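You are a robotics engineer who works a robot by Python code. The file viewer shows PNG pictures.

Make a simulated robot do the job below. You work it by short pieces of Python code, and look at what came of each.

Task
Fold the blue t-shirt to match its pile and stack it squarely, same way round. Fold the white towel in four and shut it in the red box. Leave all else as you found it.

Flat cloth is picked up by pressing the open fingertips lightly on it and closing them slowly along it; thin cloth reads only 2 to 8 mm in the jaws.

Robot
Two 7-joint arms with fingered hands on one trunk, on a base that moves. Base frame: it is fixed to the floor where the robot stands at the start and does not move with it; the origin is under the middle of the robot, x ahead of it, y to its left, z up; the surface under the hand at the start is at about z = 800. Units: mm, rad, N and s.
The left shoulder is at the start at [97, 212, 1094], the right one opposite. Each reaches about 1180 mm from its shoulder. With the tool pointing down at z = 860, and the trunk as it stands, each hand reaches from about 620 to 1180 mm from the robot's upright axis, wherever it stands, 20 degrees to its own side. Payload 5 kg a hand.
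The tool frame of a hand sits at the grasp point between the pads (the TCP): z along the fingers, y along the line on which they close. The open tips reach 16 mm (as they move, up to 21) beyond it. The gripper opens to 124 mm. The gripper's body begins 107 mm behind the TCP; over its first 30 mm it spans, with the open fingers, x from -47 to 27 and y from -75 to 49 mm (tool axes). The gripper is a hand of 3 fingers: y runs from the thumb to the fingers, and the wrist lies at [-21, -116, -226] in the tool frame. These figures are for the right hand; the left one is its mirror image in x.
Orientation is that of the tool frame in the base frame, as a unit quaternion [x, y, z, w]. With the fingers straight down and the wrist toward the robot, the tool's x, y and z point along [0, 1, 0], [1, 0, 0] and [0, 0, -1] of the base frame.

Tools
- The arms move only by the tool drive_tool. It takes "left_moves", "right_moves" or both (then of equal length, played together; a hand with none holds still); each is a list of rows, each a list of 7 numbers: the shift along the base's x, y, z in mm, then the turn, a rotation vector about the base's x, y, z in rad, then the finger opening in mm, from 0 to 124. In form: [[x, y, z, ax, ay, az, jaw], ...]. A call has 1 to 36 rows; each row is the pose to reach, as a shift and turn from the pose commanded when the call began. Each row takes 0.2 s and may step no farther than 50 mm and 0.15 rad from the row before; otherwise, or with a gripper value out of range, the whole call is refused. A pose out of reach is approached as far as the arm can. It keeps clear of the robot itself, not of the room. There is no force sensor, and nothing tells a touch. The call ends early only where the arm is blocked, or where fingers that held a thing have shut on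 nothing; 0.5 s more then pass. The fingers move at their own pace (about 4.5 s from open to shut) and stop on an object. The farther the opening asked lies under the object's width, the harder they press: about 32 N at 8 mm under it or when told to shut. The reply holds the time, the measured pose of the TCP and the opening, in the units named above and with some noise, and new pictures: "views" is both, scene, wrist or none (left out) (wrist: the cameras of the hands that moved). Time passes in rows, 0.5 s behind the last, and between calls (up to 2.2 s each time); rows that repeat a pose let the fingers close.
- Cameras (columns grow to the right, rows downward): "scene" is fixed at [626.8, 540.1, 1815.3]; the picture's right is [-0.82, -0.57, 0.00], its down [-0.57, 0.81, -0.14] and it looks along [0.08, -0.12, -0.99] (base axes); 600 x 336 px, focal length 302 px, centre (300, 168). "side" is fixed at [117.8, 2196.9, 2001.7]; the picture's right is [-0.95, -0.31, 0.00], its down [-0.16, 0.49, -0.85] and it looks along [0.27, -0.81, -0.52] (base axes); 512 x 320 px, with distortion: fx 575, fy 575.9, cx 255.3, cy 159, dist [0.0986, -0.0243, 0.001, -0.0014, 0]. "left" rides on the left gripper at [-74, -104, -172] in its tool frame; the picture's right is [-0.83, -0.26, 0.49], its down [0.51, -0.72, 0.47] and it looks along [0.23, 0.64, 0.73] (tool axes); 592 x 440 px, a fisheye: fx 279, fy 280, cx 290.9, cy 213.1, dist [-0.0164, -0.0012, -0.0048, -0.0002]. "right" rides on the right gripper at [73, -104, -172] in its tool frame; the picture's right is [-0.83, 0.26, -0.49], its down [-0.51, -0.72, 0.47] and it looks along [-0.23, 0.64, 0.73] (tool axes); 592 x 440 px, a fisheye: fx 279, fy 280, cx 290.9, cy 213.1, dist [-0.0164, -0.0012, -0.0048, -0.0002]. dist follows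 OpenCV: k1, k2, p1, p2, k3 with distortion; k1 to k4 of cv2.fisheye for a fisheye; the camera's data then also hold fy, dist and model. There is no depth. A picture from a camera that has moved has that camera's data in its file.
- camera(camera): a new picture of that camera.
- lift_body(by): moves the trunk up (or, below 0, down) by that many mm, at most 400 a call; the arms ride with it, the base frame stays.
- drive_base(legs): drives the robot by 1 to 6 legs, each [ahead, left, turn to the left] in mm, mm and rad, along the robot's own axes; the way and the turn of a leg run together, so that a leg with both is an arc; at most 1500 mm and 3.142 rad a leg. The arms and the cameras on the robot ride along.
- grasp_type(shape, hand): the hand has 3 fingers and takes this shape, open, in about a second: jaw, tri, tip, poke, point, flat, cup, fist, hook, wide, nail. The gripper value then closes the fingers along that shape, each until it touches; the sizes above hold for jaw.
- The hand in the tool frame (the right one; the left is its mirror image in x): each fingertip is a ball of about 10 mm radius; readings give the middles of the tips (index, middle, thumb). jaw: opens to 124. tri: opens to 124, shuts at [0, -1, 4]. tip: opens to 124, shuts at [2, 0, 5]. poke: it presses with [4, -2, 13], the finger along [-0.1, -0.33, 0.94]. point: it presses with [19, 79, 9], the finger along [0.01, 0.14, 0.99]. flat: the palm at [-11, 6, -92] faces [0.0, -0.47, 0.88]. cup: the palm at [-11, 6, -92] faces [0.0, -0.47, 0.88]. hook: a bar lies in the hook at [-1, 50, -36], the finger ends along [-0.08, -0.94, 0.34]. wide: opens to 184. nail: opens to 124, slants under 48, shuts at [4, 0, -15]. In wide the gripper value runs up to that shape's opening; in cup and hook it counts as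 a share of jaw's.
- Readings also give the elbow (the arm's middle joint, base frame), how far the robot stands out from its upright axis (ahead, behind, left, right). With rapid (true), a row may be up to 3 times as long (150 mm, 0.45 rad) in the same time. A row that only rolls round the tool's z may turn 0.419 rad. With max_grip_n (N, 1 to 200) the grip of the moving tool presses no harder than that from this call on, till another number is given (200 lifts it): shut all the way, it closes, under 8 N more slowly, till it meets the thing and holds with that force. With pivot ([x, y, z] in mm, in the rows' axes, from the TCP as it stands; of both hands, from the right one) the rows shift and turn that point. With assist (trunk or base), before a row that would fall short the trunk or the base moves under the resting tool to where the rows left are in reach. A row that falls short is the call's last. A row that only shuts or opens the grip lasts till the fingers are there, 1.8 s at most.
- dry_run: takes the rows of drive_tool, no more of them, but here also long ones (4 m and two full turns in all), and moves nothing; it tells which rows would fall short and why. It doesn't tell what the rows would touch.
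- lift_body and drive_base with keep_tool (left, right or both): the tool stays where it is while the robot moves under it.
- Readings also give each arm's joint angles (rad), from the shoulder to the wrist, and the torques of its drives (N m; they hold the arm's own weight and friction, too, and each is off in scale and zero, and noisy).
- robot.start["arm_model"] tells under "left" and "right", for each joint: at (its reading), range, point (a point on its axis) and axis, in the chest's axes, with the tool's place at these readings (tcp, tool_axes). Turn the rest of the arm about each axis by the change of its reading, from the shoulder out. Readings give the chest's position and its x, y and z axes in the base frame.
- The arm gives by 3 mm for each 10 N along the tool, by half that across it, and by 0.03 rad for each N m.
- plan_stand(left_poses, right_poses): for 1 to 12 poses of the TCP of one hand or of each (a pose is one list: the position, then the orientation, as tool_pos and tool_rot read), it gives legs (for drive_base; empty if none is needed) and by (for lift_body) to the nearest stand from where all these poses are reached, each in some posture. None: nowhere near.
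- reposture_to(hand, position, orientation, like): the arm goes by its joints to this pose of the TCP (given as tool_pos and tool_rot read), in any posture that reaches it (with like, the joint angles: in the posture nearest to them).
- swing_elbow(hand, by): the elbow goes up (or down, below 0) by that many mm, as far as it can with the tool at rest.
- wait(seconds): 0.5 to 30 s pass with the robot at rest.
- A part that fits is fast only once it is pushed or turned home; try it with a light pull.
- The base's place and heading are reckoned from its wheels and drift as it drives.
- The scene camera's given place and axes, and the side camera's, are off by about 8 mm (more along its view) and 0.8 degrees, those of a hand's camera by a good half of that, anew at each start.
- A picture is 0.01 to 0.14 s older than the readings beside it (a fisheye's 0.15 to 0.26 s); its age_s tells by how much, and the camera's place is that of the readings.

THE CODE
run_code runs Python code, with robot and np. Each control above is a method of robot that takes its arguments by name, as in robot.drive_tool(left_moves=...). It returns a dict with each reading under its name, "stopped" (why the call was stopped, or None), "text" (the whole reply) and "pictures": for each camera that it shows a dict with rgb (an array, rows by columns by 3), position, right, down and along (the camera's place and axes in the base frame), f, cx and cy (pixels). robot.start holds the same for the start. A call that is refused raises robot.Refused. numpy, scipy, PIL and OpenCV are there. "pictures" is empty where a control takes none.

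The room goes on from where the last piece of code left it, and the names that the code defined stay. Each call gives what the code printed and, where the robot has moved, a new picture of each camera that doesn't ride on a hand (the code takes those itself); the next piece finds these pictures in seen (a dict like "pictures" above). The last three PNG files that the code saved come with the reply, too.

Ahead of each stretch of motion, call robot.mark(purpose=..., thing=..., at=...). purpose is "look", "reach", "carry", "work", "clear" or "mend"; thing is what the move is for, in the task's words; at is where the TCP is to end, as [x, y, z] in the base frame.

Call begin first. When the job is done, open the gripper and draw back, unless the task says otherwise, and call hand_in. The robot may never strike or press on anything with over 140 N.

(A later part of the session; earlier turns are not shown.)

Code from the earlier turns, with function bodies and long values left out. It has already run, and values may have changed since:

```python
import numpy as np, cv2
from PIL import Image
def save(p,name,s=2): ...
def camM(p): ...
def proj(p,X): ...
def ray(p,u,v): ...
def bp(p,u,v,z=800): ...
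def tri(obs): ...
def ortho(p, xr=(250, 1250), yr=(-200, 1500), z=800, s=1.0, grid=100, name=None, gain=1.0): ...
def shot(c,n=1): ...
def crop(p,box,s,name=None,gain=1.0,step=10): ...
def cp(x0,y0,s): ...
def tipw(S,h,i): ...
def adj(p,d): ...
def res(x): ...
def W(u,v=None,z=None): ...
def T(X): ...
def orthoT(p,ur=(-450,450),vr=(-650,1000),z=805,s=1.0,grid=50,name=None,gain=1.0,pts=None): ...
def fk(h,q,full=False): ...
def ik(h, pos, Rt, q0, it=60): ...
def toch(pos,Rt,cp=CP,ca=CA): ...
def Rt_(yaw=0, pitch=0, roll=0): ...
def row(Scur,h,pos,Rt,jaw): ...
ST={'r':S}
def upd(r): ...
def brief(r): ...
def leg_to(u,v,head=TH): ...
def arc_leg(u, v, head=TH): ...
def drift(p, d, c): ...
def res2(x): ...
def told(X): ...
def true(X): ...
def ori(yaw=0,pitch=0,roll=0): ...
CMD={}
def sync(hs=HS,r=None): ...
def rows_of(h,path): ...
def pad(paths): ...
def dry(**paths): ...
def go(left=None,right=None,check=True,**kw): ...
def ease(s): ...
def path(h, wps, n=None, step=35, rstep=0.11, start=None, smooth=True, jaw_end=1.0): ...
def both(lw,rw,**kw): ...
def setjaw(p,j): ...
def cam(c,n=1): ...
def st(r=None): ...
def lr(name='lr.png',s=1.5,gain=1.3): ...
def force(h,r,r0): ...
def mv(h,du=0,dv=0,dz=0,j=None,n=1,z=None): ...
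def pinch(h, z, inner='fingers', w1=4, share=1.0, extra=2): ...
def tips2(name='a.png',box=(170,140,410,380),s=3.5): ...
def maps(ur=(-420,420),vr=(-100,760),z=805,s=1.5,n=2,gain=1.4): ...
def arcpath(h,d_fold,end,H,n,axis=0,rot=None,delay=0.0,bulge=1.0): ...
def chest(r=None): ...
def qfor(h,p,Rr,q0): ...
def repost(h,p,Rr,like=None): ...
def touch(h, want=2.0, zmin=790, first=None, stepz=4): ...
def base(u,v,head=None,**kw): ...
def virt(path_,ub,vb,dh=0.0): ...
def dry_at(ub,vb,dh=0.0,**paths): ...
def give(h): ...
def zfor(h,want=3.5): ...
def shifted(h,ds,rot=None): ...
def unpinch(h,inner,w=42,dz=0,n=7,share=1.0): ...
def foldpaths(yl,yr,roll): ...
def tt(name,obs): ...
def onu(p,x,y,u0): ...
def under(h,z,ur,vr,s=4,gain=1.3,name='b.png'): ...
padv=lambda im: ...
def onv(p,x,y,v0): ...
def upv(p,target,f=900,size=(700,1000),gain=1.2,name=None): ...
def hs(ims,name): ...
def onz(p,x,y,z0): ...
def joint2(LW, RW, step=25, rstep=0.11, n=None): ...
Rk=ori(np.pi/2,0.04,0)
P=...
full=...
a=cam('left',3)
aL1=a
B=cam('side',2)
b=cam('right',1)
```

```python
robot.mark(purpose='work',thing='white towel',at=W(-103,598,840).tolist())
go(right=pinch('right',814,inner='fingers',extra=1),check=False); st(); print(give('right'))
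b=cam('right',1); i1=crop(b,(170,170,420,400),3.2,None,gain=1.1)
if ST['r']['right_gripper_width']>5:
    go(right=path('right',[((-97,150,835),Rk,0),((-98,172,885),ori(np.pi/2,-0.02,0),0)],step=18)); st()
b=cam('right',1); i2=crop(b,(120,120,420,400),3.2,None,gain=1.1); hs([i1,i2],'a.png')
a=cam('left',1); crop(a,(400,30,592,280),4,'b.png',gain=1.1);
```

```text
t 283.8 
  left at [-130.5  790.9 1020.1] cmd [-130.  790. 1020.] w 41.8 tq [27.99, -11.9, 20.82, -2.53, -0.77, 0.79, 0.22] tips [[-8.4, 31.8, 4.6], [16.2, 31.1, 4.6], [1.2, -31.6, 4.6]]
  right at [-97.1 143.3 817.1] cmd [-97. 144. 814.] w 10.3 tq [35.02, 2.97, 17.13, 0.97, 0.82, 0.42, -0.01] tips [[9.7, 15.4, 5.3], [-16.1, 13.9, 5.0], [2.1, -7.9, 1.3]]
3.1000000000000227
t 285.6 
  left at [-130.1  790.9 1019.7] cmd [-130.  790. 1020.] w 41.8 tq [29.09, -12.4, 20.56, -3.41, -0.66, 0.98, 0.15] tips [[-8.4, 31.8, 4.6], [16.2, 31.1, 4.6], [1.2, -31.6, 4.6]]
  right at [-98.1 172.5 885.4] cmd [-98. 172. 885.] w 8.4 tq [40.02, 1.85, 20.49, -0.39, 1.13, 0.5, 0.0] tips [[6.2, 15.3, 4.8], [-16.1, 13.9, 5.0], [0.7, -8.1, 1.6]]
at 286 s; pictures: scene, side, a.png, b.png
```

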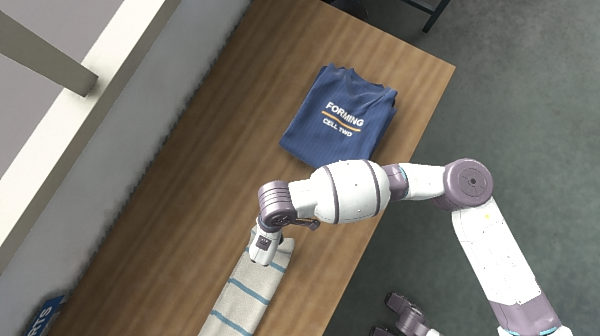

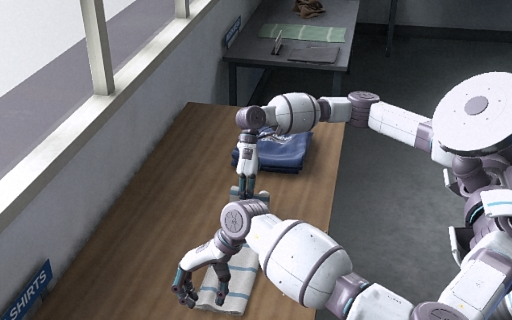

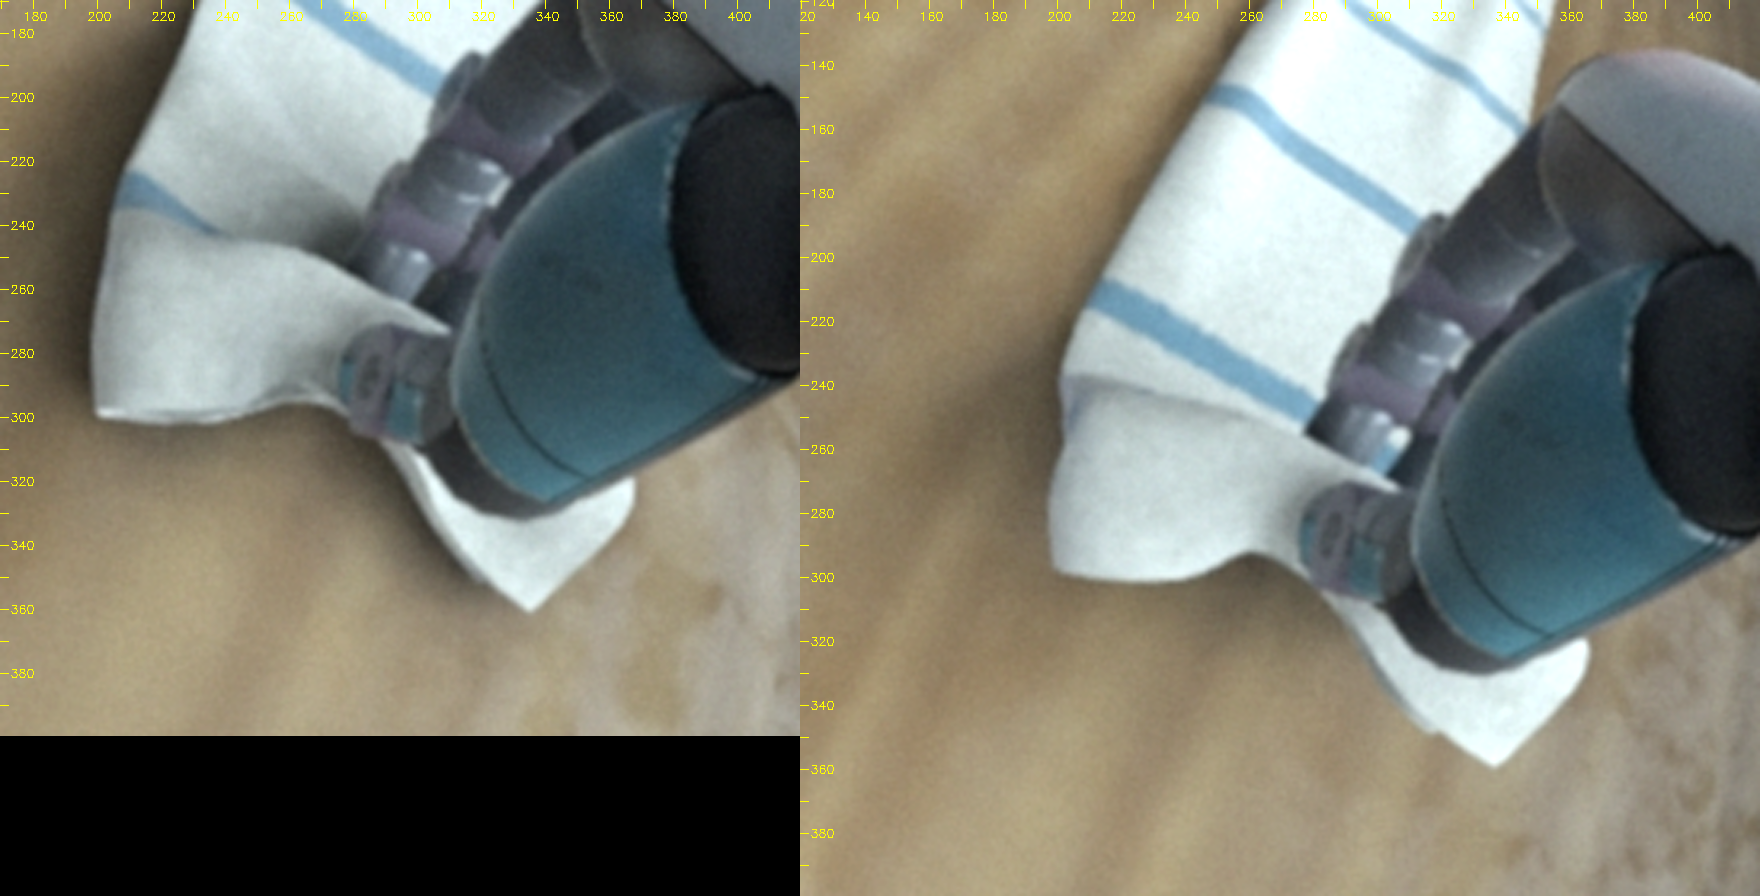

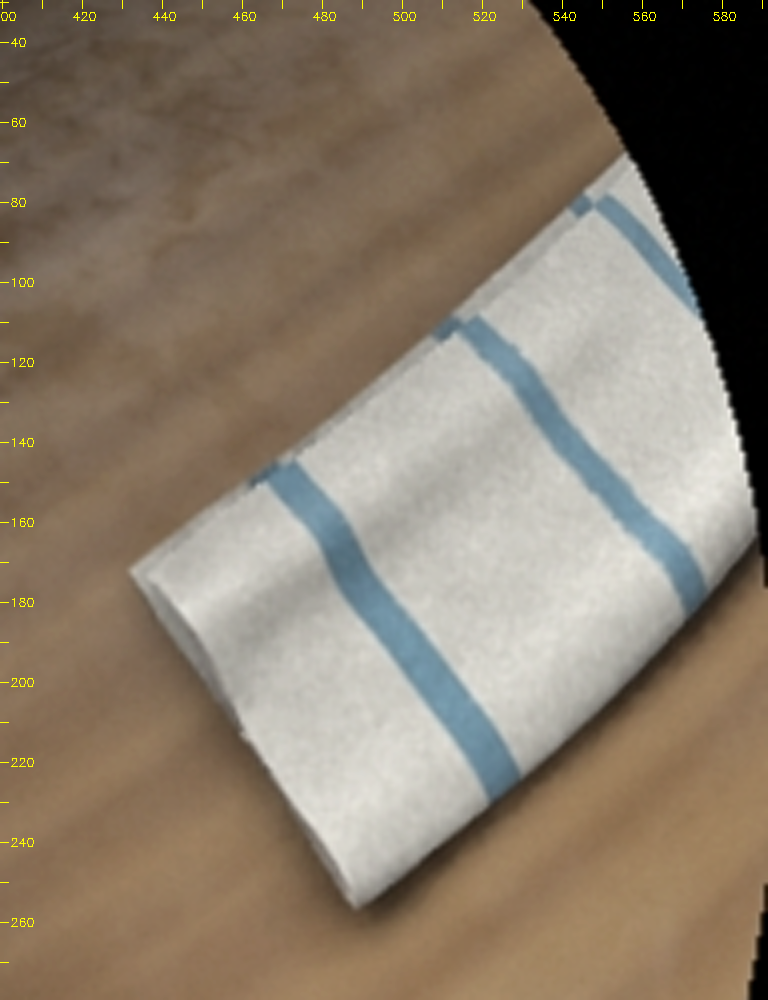

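```python
def h2(x,y): return (x/2-0.25,y/2-0.25)
print('far right bottom',onz(aL1,*h2(643,405),803),'near right bottom',onz(aL1,*h2(838,828),803))
for z in (870,880,890): print(z,'far right top',onz(aL1,*h2(586,368),z),'near right top',onz(aL1,*h2(812,876),z),'hinge',onz(aL1,*h2(400,620),z),onz(aL1,*h2(460,850),z))
print('floor left edge',onz(aL1,*h2(485,700),808),onz(aL1,*h2(540,876),808),'floor near',onz(aL1,*h2(795,847),808),onz(aL1,*h2(680,878),808))
print('strip left end',onz(a,432,172,808),onz(a,489,256,820))
for pt,zf in [(-1.0,865),(-0.85,855),(-0.7,848)]:
    RW=[((-100,240,955),ori(np.pi/2,-0.2,0),0),((-102,370,990),ori(np.pi/2,-0.45*-pt*-1*-1,0),0),((-103,510,945),ori(np.pi/2,0.85*pt,0),0),((-103,598,zf),ori(np.pi/2,pt,0),0),((-103,665,zf+15),ori(np.pi/2,pt*0.9,0),40)]
    RW[1]=((-102,370,990),ori(np.pi/2,0.5*pt,0),0)
    LW=[((-150,820,1070),ori(0,0,0.1),44),((-180,870,1140),ori(0,0.1,0.05),44),((-200,900,1190),ori(0,0.2,0),44),((-200,900,1190),ori(0,0.2,0),44),((-200,900,1190),ori(0,0.2,0),44)]
    P=joint2(LW,RW,step=28); print(pt,len(P['left']),dry(**P))
```

```text
far right bottom [ 48. 806. 803.] near right bottom [-324.  807.  803.]
870 far right top [ 63. 814. 870.] near right top [-331.  811.  870.] hinge [ -32. 1087.  870.] [-254. 1088.  870.]
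880 far right top [ 54. 810. 880.] near right top [-328.  808.  880.] hinge [ -38. 1074.  880.] [-253. 1075.  880.]
890 far right top [ 45. 806. 890.] near right top [-324.  804.  890.] hinge [ -44. 1062.  890.] [-252. 1063.  890.]
floor left edge [-120. 1065.  808.] [-299. 1069.  808.] floor near [-325.  838.  808.] [-324.  933.  808.]
strip left end [-31. 629. 808.] [-181.  633.  820.]
DRY: ['right hand would fall short: row 20, 21, 22, 23, 24, 25, 26 (row 20: joint 2 at its end (1 is at the shoulder); short by 8.0 mm and 0.017 rad; no clear posture reaches the last pose from here; it does with the base 71.0 mm ahead and 71.0 to the left and the trunk moved by -150.0; it does with the tool turned by [0.401, -0.175, 0.297] rad about the base axes; with assist the robot looks for a place from which the rows are in reach)']
-1.0 26 False
DRY: ['right hand would fall short: row 22, 23, 24, 25, 26 (row 22: joint 2 at its end (1 is at the shoulder); short by 13.0 mm and 0.0 rad; no clear posture reaches the last pose from here; it does with the base 71.0 mm ahead and 71.0 to the left; it does with the tool turned by [0.401, -0.227, 0.262] rad about the base axes; with assist the robot looks for a place from which the rows are in reach)']
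-0.85 26 False
DRY: ['right hand would fall short: row 24, 25, 26 (row 24: joint 2 at its end (1 is at the shoulder); short by 5.0 mm and 0.0 rad; no clear posture reaches the last pose from here; it does with the base 100.0 mm ahead and 0.0 to the left; it does with the tool turned by [0.524, 0.07, 0.0] rad about the base axes; with assist the robot looks for a place from which the rows are in reach)']
-0.7 26 False
at 286 s; pictures: scene, side
```

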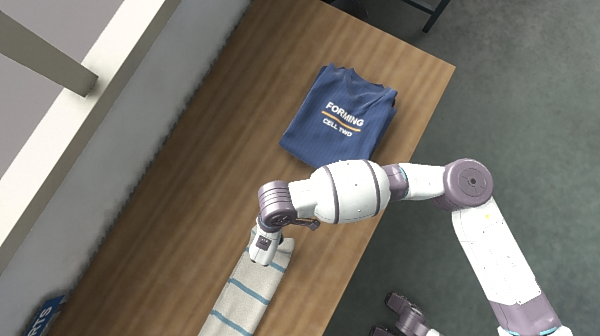

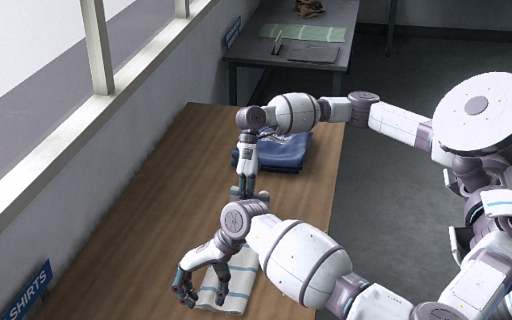

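```python
Y=np.pi/2
for ub,vb in [(-900,620),(-870,640)]:
    du,dv=ub+904,vb-332
    Ls=(np.array([-260,950,1130.]),ori(-0.8,0,0),44)
    Rs=(np.array([-100+du,225+dv,965.]),ori(Y,-0.4,0),0)
    RW=[((-103,570,915),ori(Y,-0.8,0),0),((-103,598,865),ori(Y,-1.0,0),0),((-103,670,885),ori(Y,-0.9,0),40),((-103,600,930),ori(0.8,-0.2,0),80),((-105,497,900),ori(0,0,0),90),((-105,497,825),ori(0,0,0),90),((-105,520,1000),ori(0,0,0),0),((-139,900,1000),ori(Y,0,0),0),((-139,935,840),ori(Y,0,0),0)]
    Rp=[Rs]+path('right',RW,start=Rs)
    Rp=Rp[::2]
    dry_at(ub,vb,0.0,right=Rp[:18],left=[Ls]*18)
    dry_at(ub,vb,0.0,right=Rp[:36],left=[(np.array([-330,1100,1230.]),ori(-0.8,0,0),44)]*len(Rp[:36])); print(len(Rp))
```

```text
(-900, 620, 0.0) ['every row is in reach']
(-900, 620, 0.0) ['every row is in reach']
33
(-870, 640, 0.0) ['every row is in reach']
(-870, 640, 0.0) ['every row is in reach']
33
at 286 s; pictures: scene, side
```

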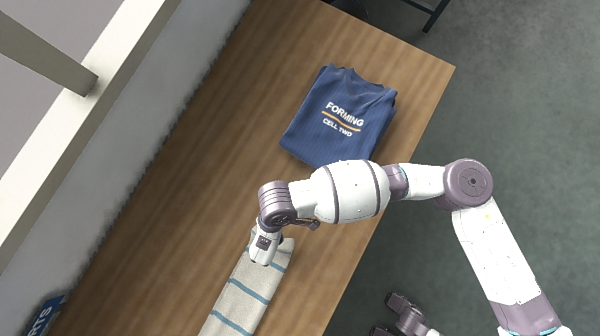

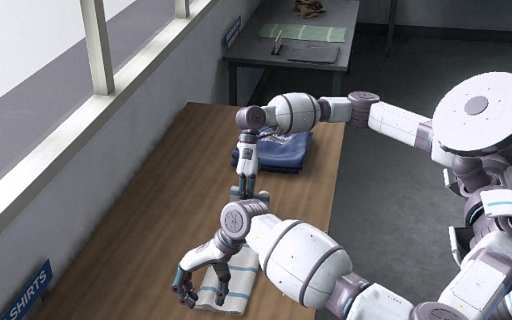

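```python
robot.mark(purpose='work',thing='white towel',at=W(-103,598,865).tolist())
go(right=path('right',[((-101,226,962),ori(Y,-0.4,0),0)],step=24))
base(-904,620,keep_tool='left'); st()
a,b=lr(gain=1.1)
```

```text
base [-901.  616.    0.] 0.144 None
t 294.4 
  left at [-133.4  791.5 1019.5] cmd [-133.4  791.5 1019.5] w 41.8 tq [35.11, -6.09, 20.39, -5.9, -1.02, 0.16, 0.3] tips [[-8.4, 31.8, 4.6], [16.2, 31.1, 4.6], [1.2, -31.6, 4.6]]
  right at [-101.2  516.3  962.7] cmd [-101.2  516.3  962.7] w 6.1 tq [42.84, -1.5, 19.67, -2.68, 0.52, 0.16, -0.03] tips [[11.6, 11.5, 4.0], [-15.3, 12.6, 3.9], [2.0, -9.2, 1.3]]
at 295 s; pictures: scene, side, lr.png
```

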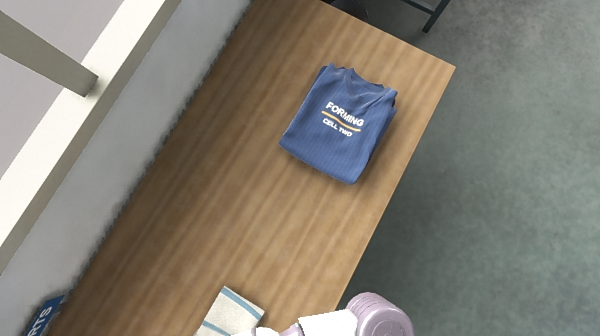

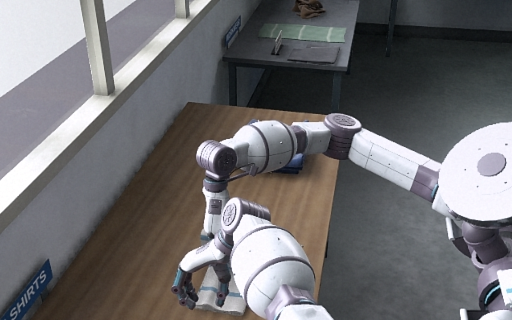

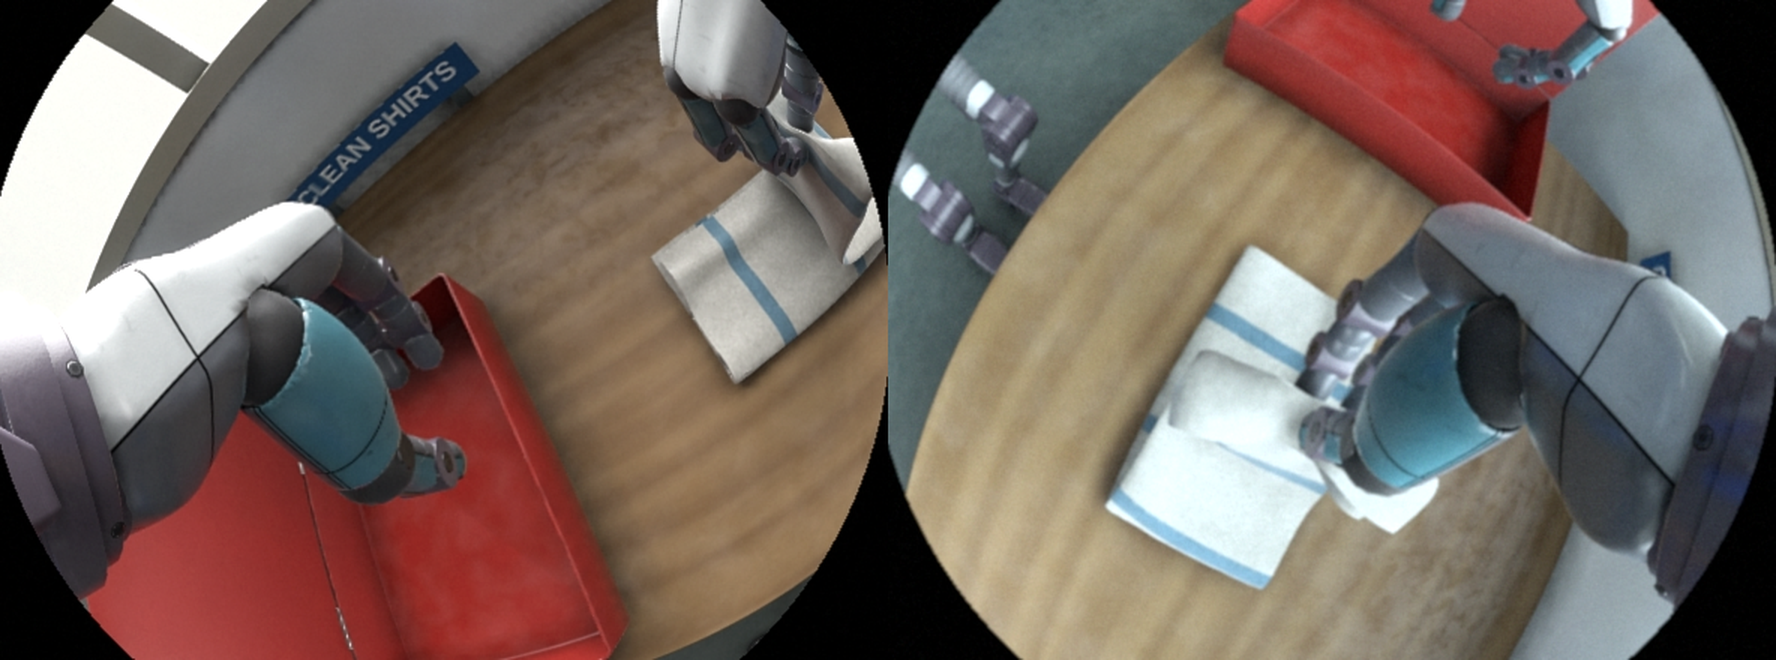

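```python
CMD['right']=(CMD['right'][0],CMD['right'][1],0); CMD['left']=(CMD['left'][0],CMD['left'][1],44)
P=joint2([((-200,880,1085),ori(-0.4,0,0.05),44),((-260,940,1120),ori(-0.8,0,0),44)],[((-105,566,925),ori(Y,-0.75,0),0),((-107,596,868),ori(Y,-1.0,0),0)],step=22,rstep=0.09)
print(len(P['left']))
go(**P); st()
a,b=lr(gain=1.1)
A,B=maps((-260,60),(280,720),z=812,s=2.4,gain=1.1)
```

```text
13
t 298.7 
  left at [-260.1  940.  1120.1] cmd [-260.  940. 1120.] w 41.8 tq [23.6, -10.86, 17.43, -4.4, 0.03, 1.13, 0.09] tips [[-8.4, 31.8, 4.6], [16.2, 31.1, 4.6], [1.2, -31.6, 4.6]]
  right at [-107.3  595.9  867.3] cmd [-107.  596.  868.] w 4.2 tq [45.58, 0.73, 17.76, -4.29, -0.04, -0.71, -0.12] tips [[12.0, 10.6, 4.0], [-16.4, 10.5, 4.4], [1.6, -10.0, 3.1]]
at 299 s; pictures: scene, side, lr.png, m1.png, m2.png
```

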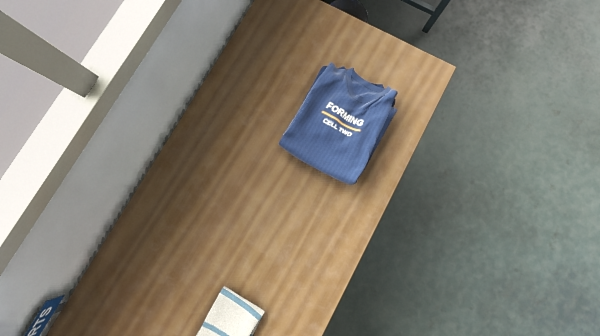

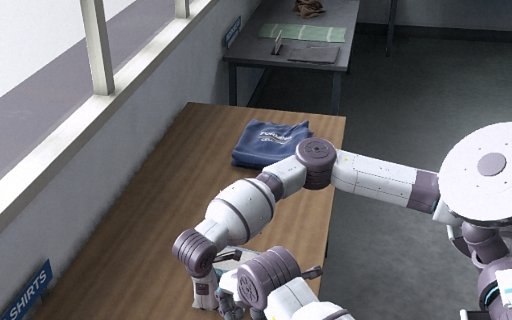

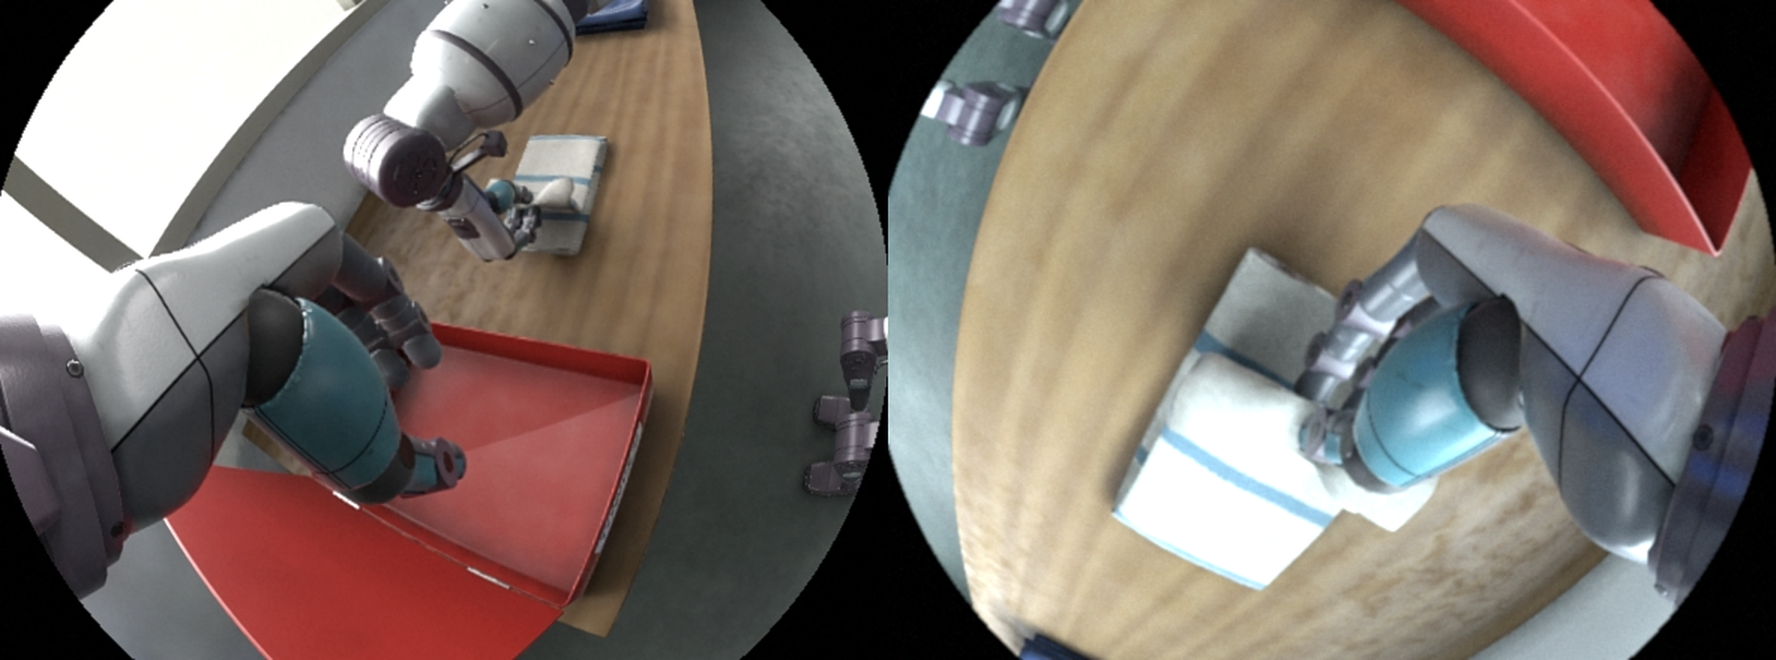

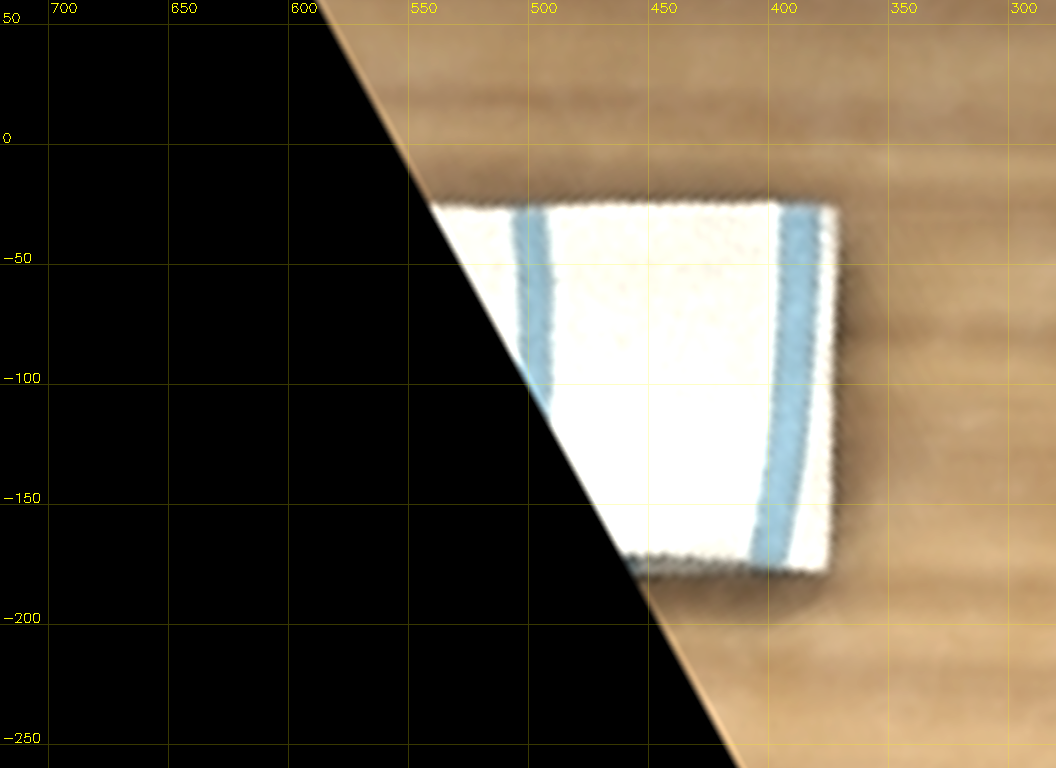

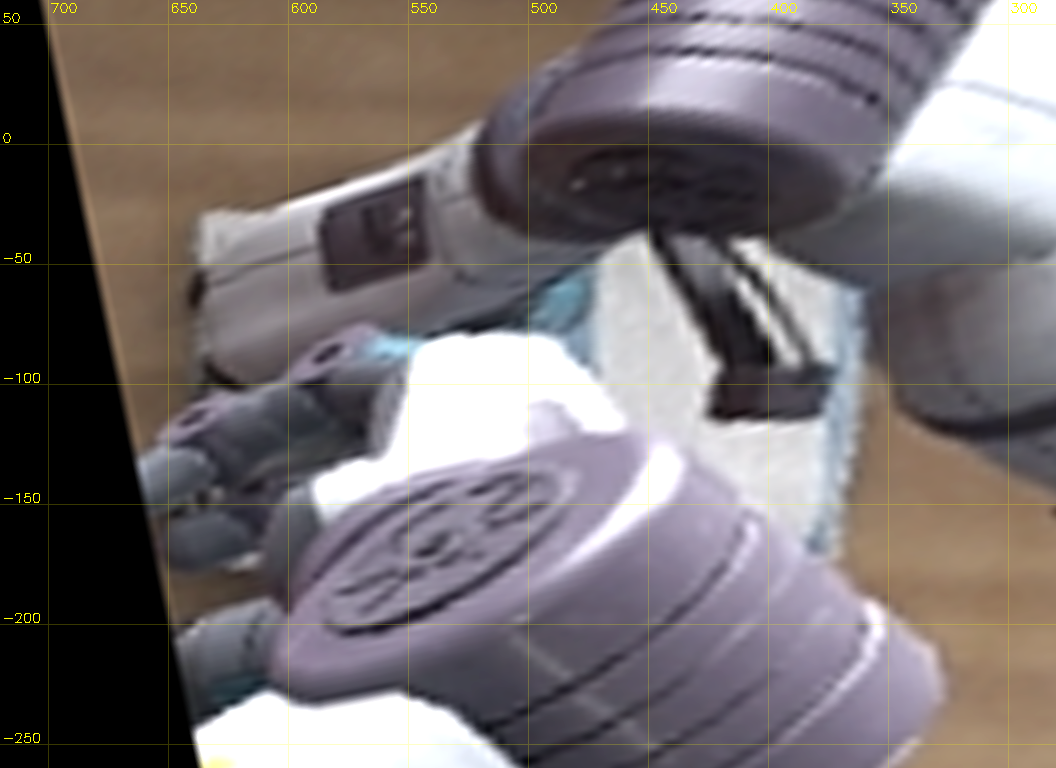

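```python
go(right=path('right',[((-109,584,880),ori(Y,-1.0,0),0),((-110,578,868),ori(Y,-1.0,0),0)],n=4)); st()
a,b=lr(gain=1.0)
A=cam('scene',2); orthoT(A,(-260,60),(280,620),z=830,s=2.4,name='m1.png',gain=1.0);
```

```text
t 300.1 
  left at [-259.9  939.7 1119.9] cmd [-260.  940. 1120.] w 41.8 tq [23.52, -10.29, 18.73, -5.21, 0.25, 0.87, 0.39] tips [[-8.4, 31.8, 4.6], [16.2, 31.1, 4.6], [1.2, -31.6, 4.6]]
  right at [-109.8  576.6  867.1] cmd [-110.  578.  868.] w 4.2 tq [46.35, -0.31, 18.14, -4.28, -0.04, -0.8, -0.13] tips [[12.0, 10.6, 4.0], [-16.4, 10.5, 4.4], [1.6, -10.0, 3.1]]
at 300 s; pictures: scene, side, lr.png, m1.png
```

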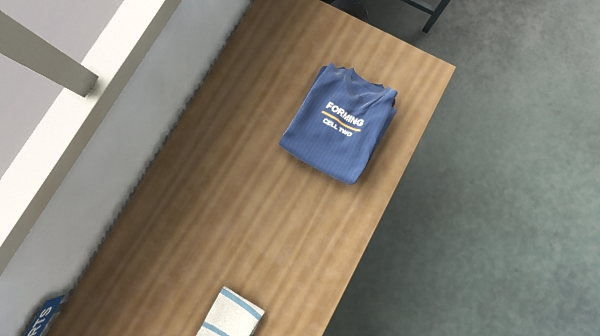

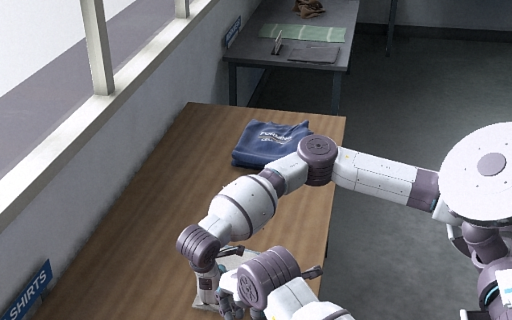

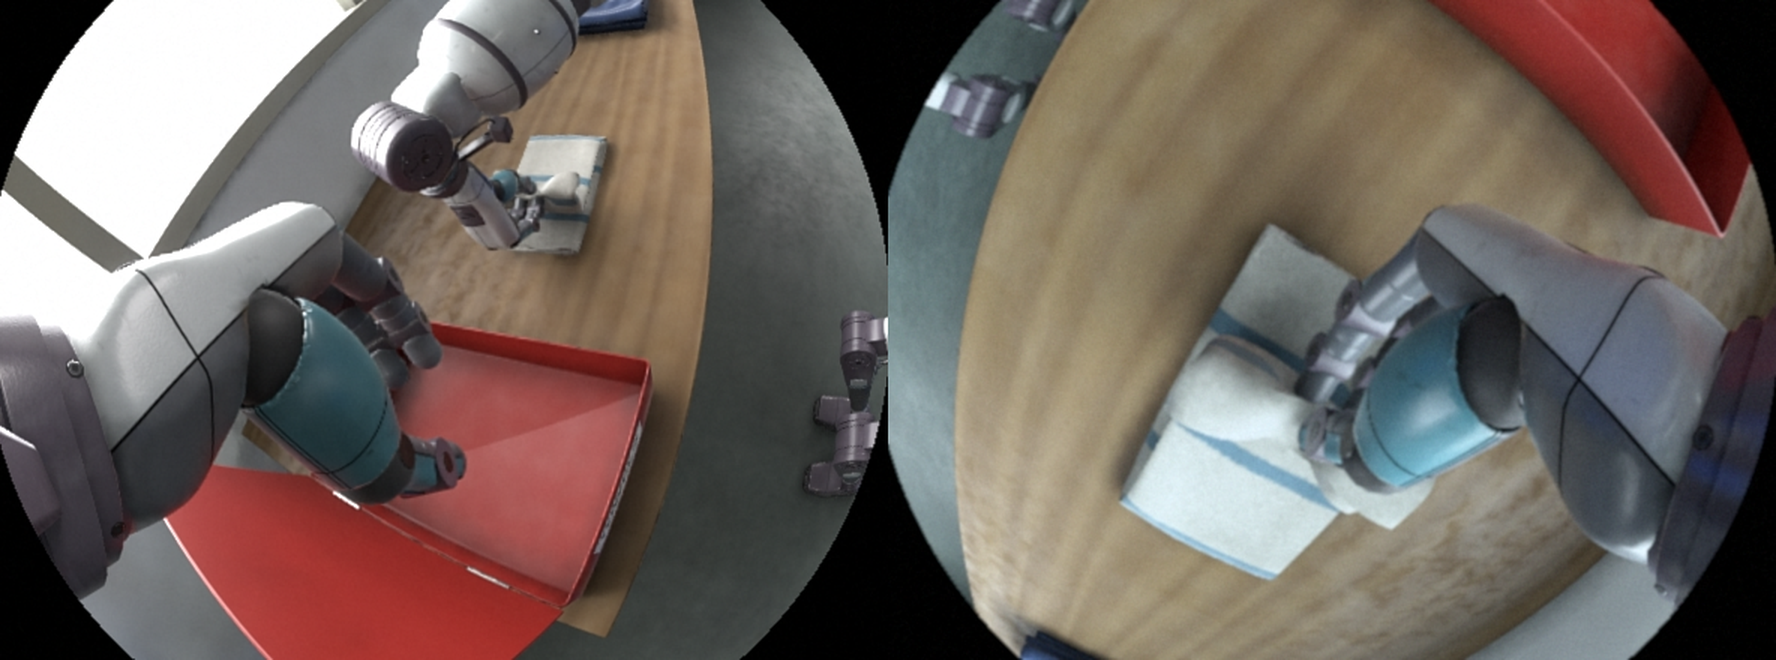

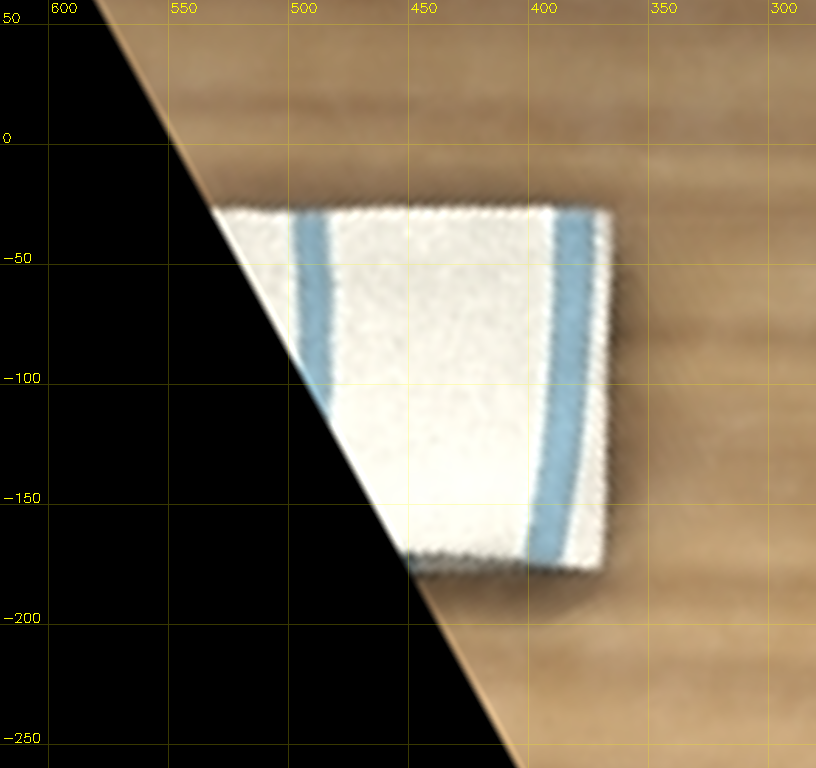

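```python
robot.mark(purpose='clear',thing='white towel',at=W(-110,690,900).tolist())
p=CMD['right'][0]; Rk=CMD['right'][1]
Rr_=[(p+np.array([0,8,4.])*k/5,Rk,max(13,4+30*k/5)) for k in range(1,6)]+[(p+[0,8,4],Rk,34)]
Rr_+=path('right',[((-110,612,866),ori(Y,-0.85,0),34),((-110,645,855),ori(Y,-0.6,0),34),((-110,680,851),ori(Y,-0.45,0),34),((-110,690,895),ori(Y,-0.35,0),40)],start=Rr_[-1],step=18,rstep=0.1)
go(right=Rr_); st()
a,b=lr(gain=1.0)
B=cam('side',2); orthoT(B,(-260,60),(280,720),z=815,s=2.4,name='m2.png',gain=1.0);
```

```text
t 303.9 
  left at [-260.1  940.1 1120. ] cmd [-260.  940. 1120.] w 41.8 tq [24.67, -11.08, 17.06, -4.63, 0.29, 1.17, 0.35] tips [[-8.4, 31.8, 4.6], [16.2, 31.1, 4.6], [1.2, -31.6, 4.6]]
  right at [-110.   689.5  894.3] cmd [-110.  690.  895.] w 39.1 tq [45.25, -0.04, 20.02, -1.86, 0.58, 0.33, -0.04] tips [[8.2, 28.5, 5.0], [-15.8, 29.7, 4.6], [-0.4, -29.8, 3.8]]
at 304 s; pictures: scene, side, lr.png, m2.png
```

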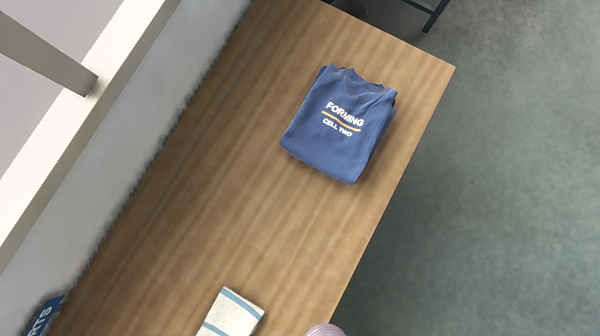

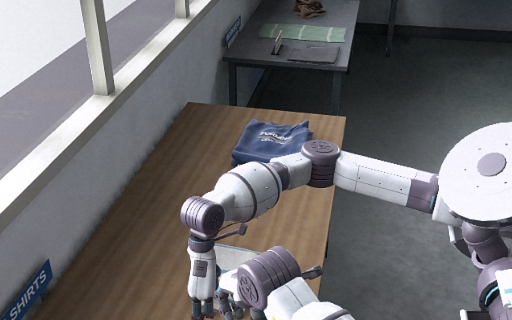

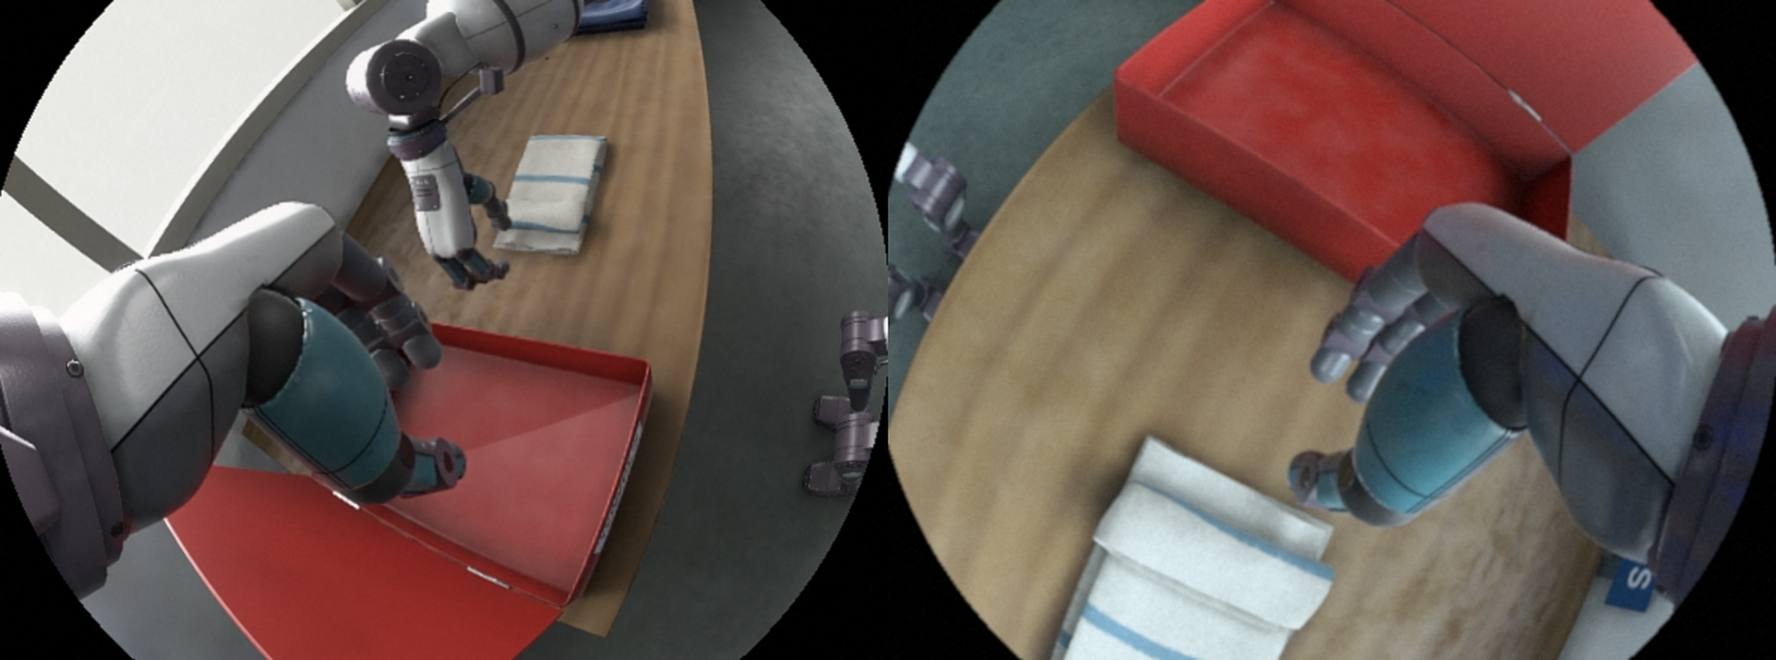

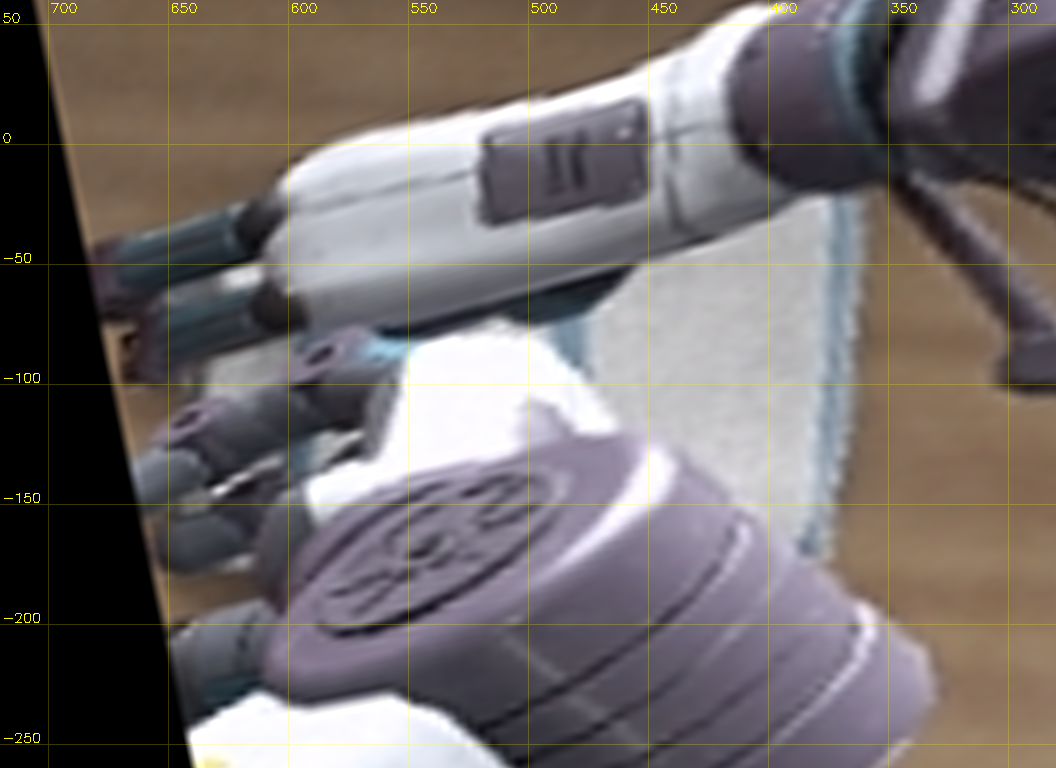

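```python
a=cam('left',3); b=cam('right',3)
hs([crop(a,(315,80,420,180),8,None,gain=1.0),crop(b,(100,275,310,440),4.5,None,gain=1.0)],'a.png')
i1=orthoT(a,(-220,20),(340,680),z=835,s=2.5,grid=20,gain=1.0); i2=orthoT(b,(-220,20),(340,680),z=829,s=2.5,grid=20,gain=1.0)
hs([i1,i2],'b.png')
```

```text
at 304 s; pictures: a.png, b.png
```

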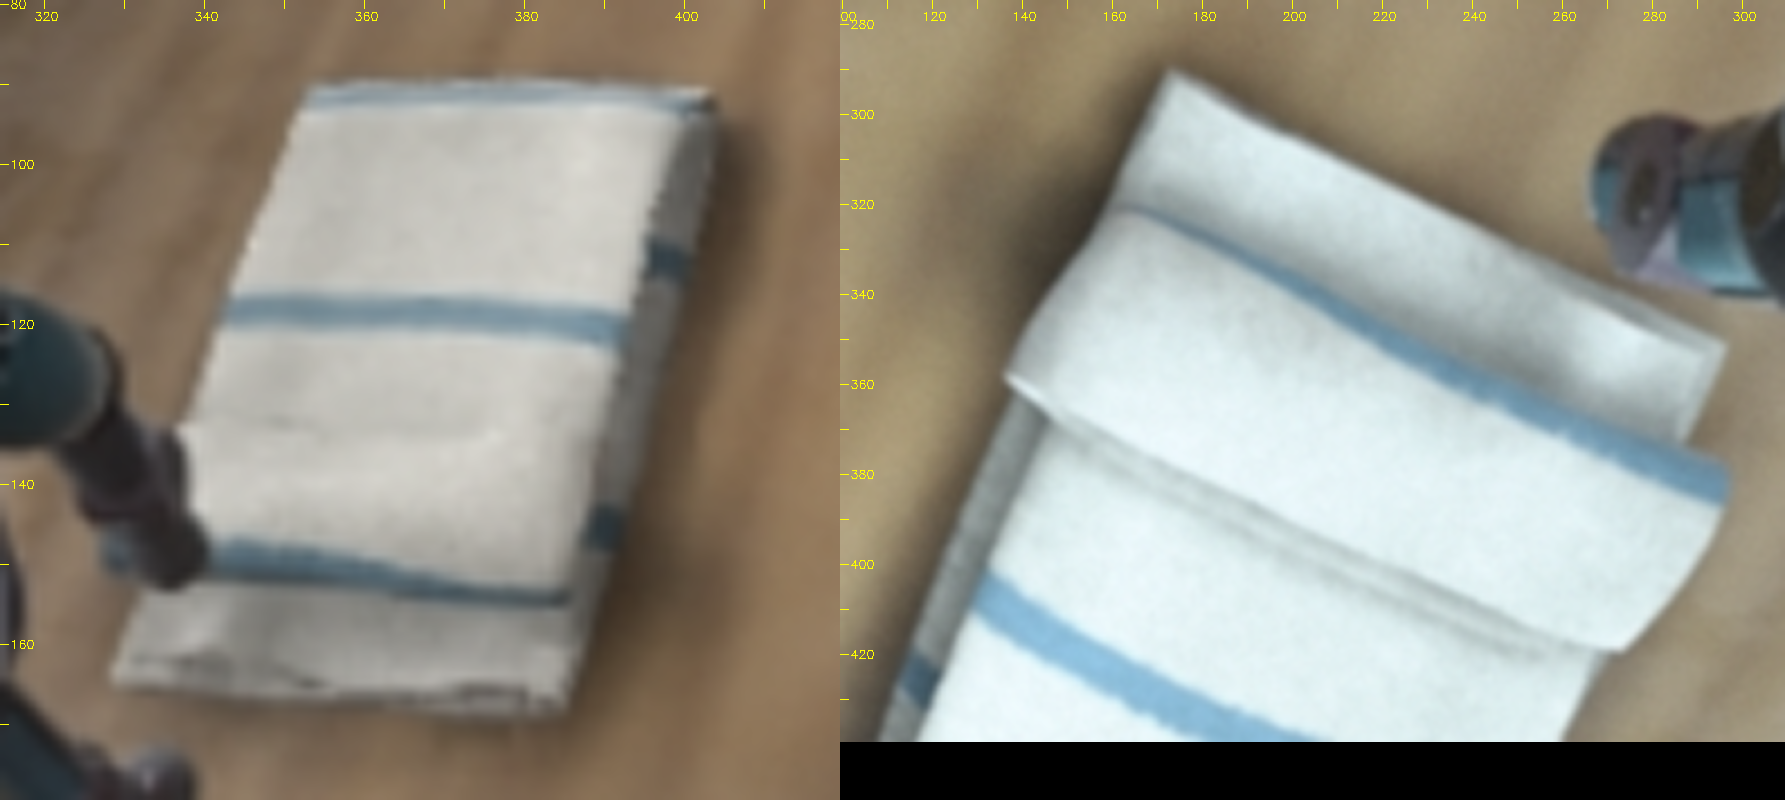

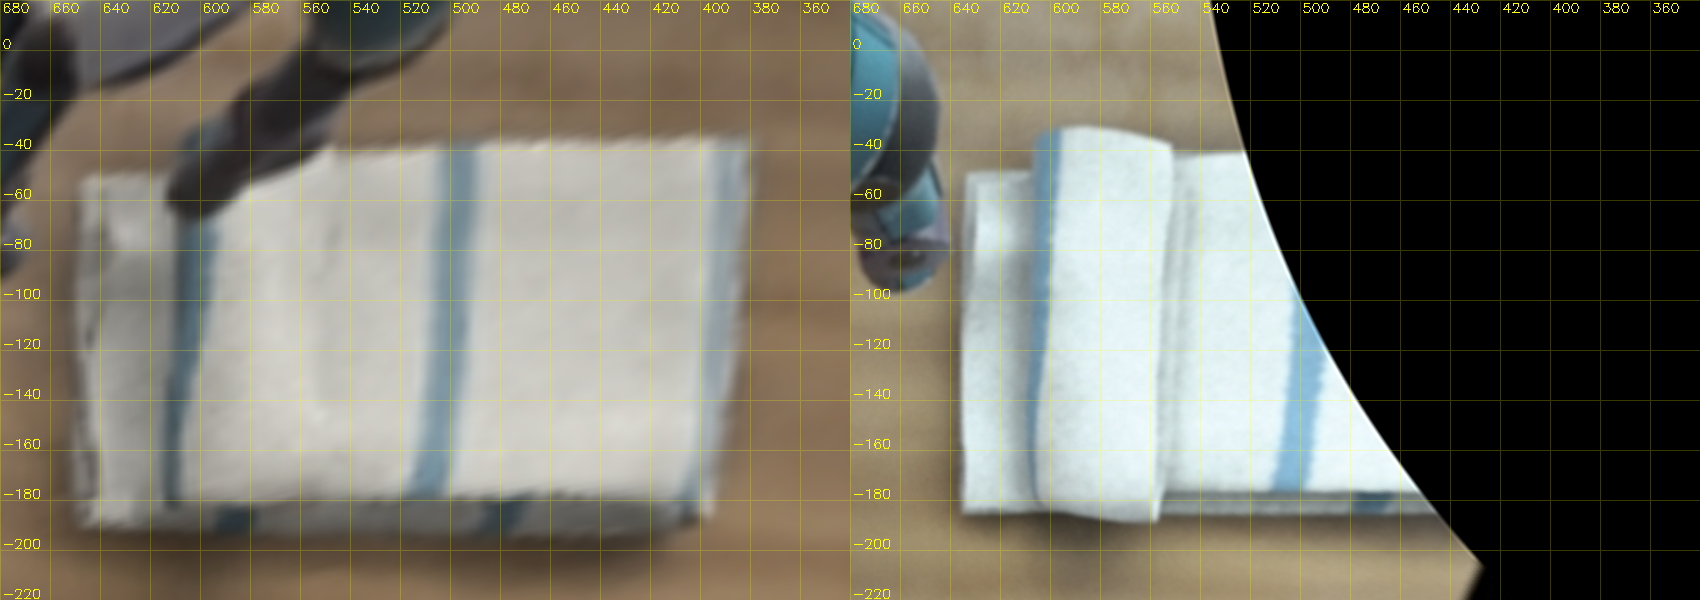

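```python
robot.mark(purpose='mend',thing='white towel',at=W(-108,512,823).tolist())
Rk=ori(Y,0.14,0)
go(right=path('right',[((-109,620,912),ori(Y,-0.2,0),28),((-108,520,895),ori(Y,0.1,0),16),((-108,511,855),Rk,15),((-108,511,826),Rk,15)],step=26)); print(give('right'))
touch('right',want=2.5,zmin=815,stepz=3); st()
b=cam('right',1); crop(b,(120,120,420,400),3.2,'a.png',gain=1.0);
```

```text
0.7999999999999545
right give 1.9 tips [[-115.7, 527.9, 823.5], [-92.2, 529.2, 823.9], [-108.2, 492.6, 820.1]]
t 307.4 
  left at [-260.5  940.  1120.2] cmd [-260.  940. 1120.] w 41.8 tq [24.42, -11.33, 18.48, -4.33, 0.08, 1.01, 0.25] tips [[-8.4, 31.8, 4.6], [16.2, 31.1, 4.6], [1.2, -31.6, 4.6]]
  right at [-107.6  510.5  825.7] cmd [-108.   511.   823.8] w 16.7 tq [35.9, 3.89, 17.55, 1.21, 0.58, 0.37, -0.08] tips [[8.1, 17.0, 4.5], [-15.4, 18.2, 4.4], [0.7, -18.5, 3.1]]
at 307 s; pictures: scene, side, a.png
```

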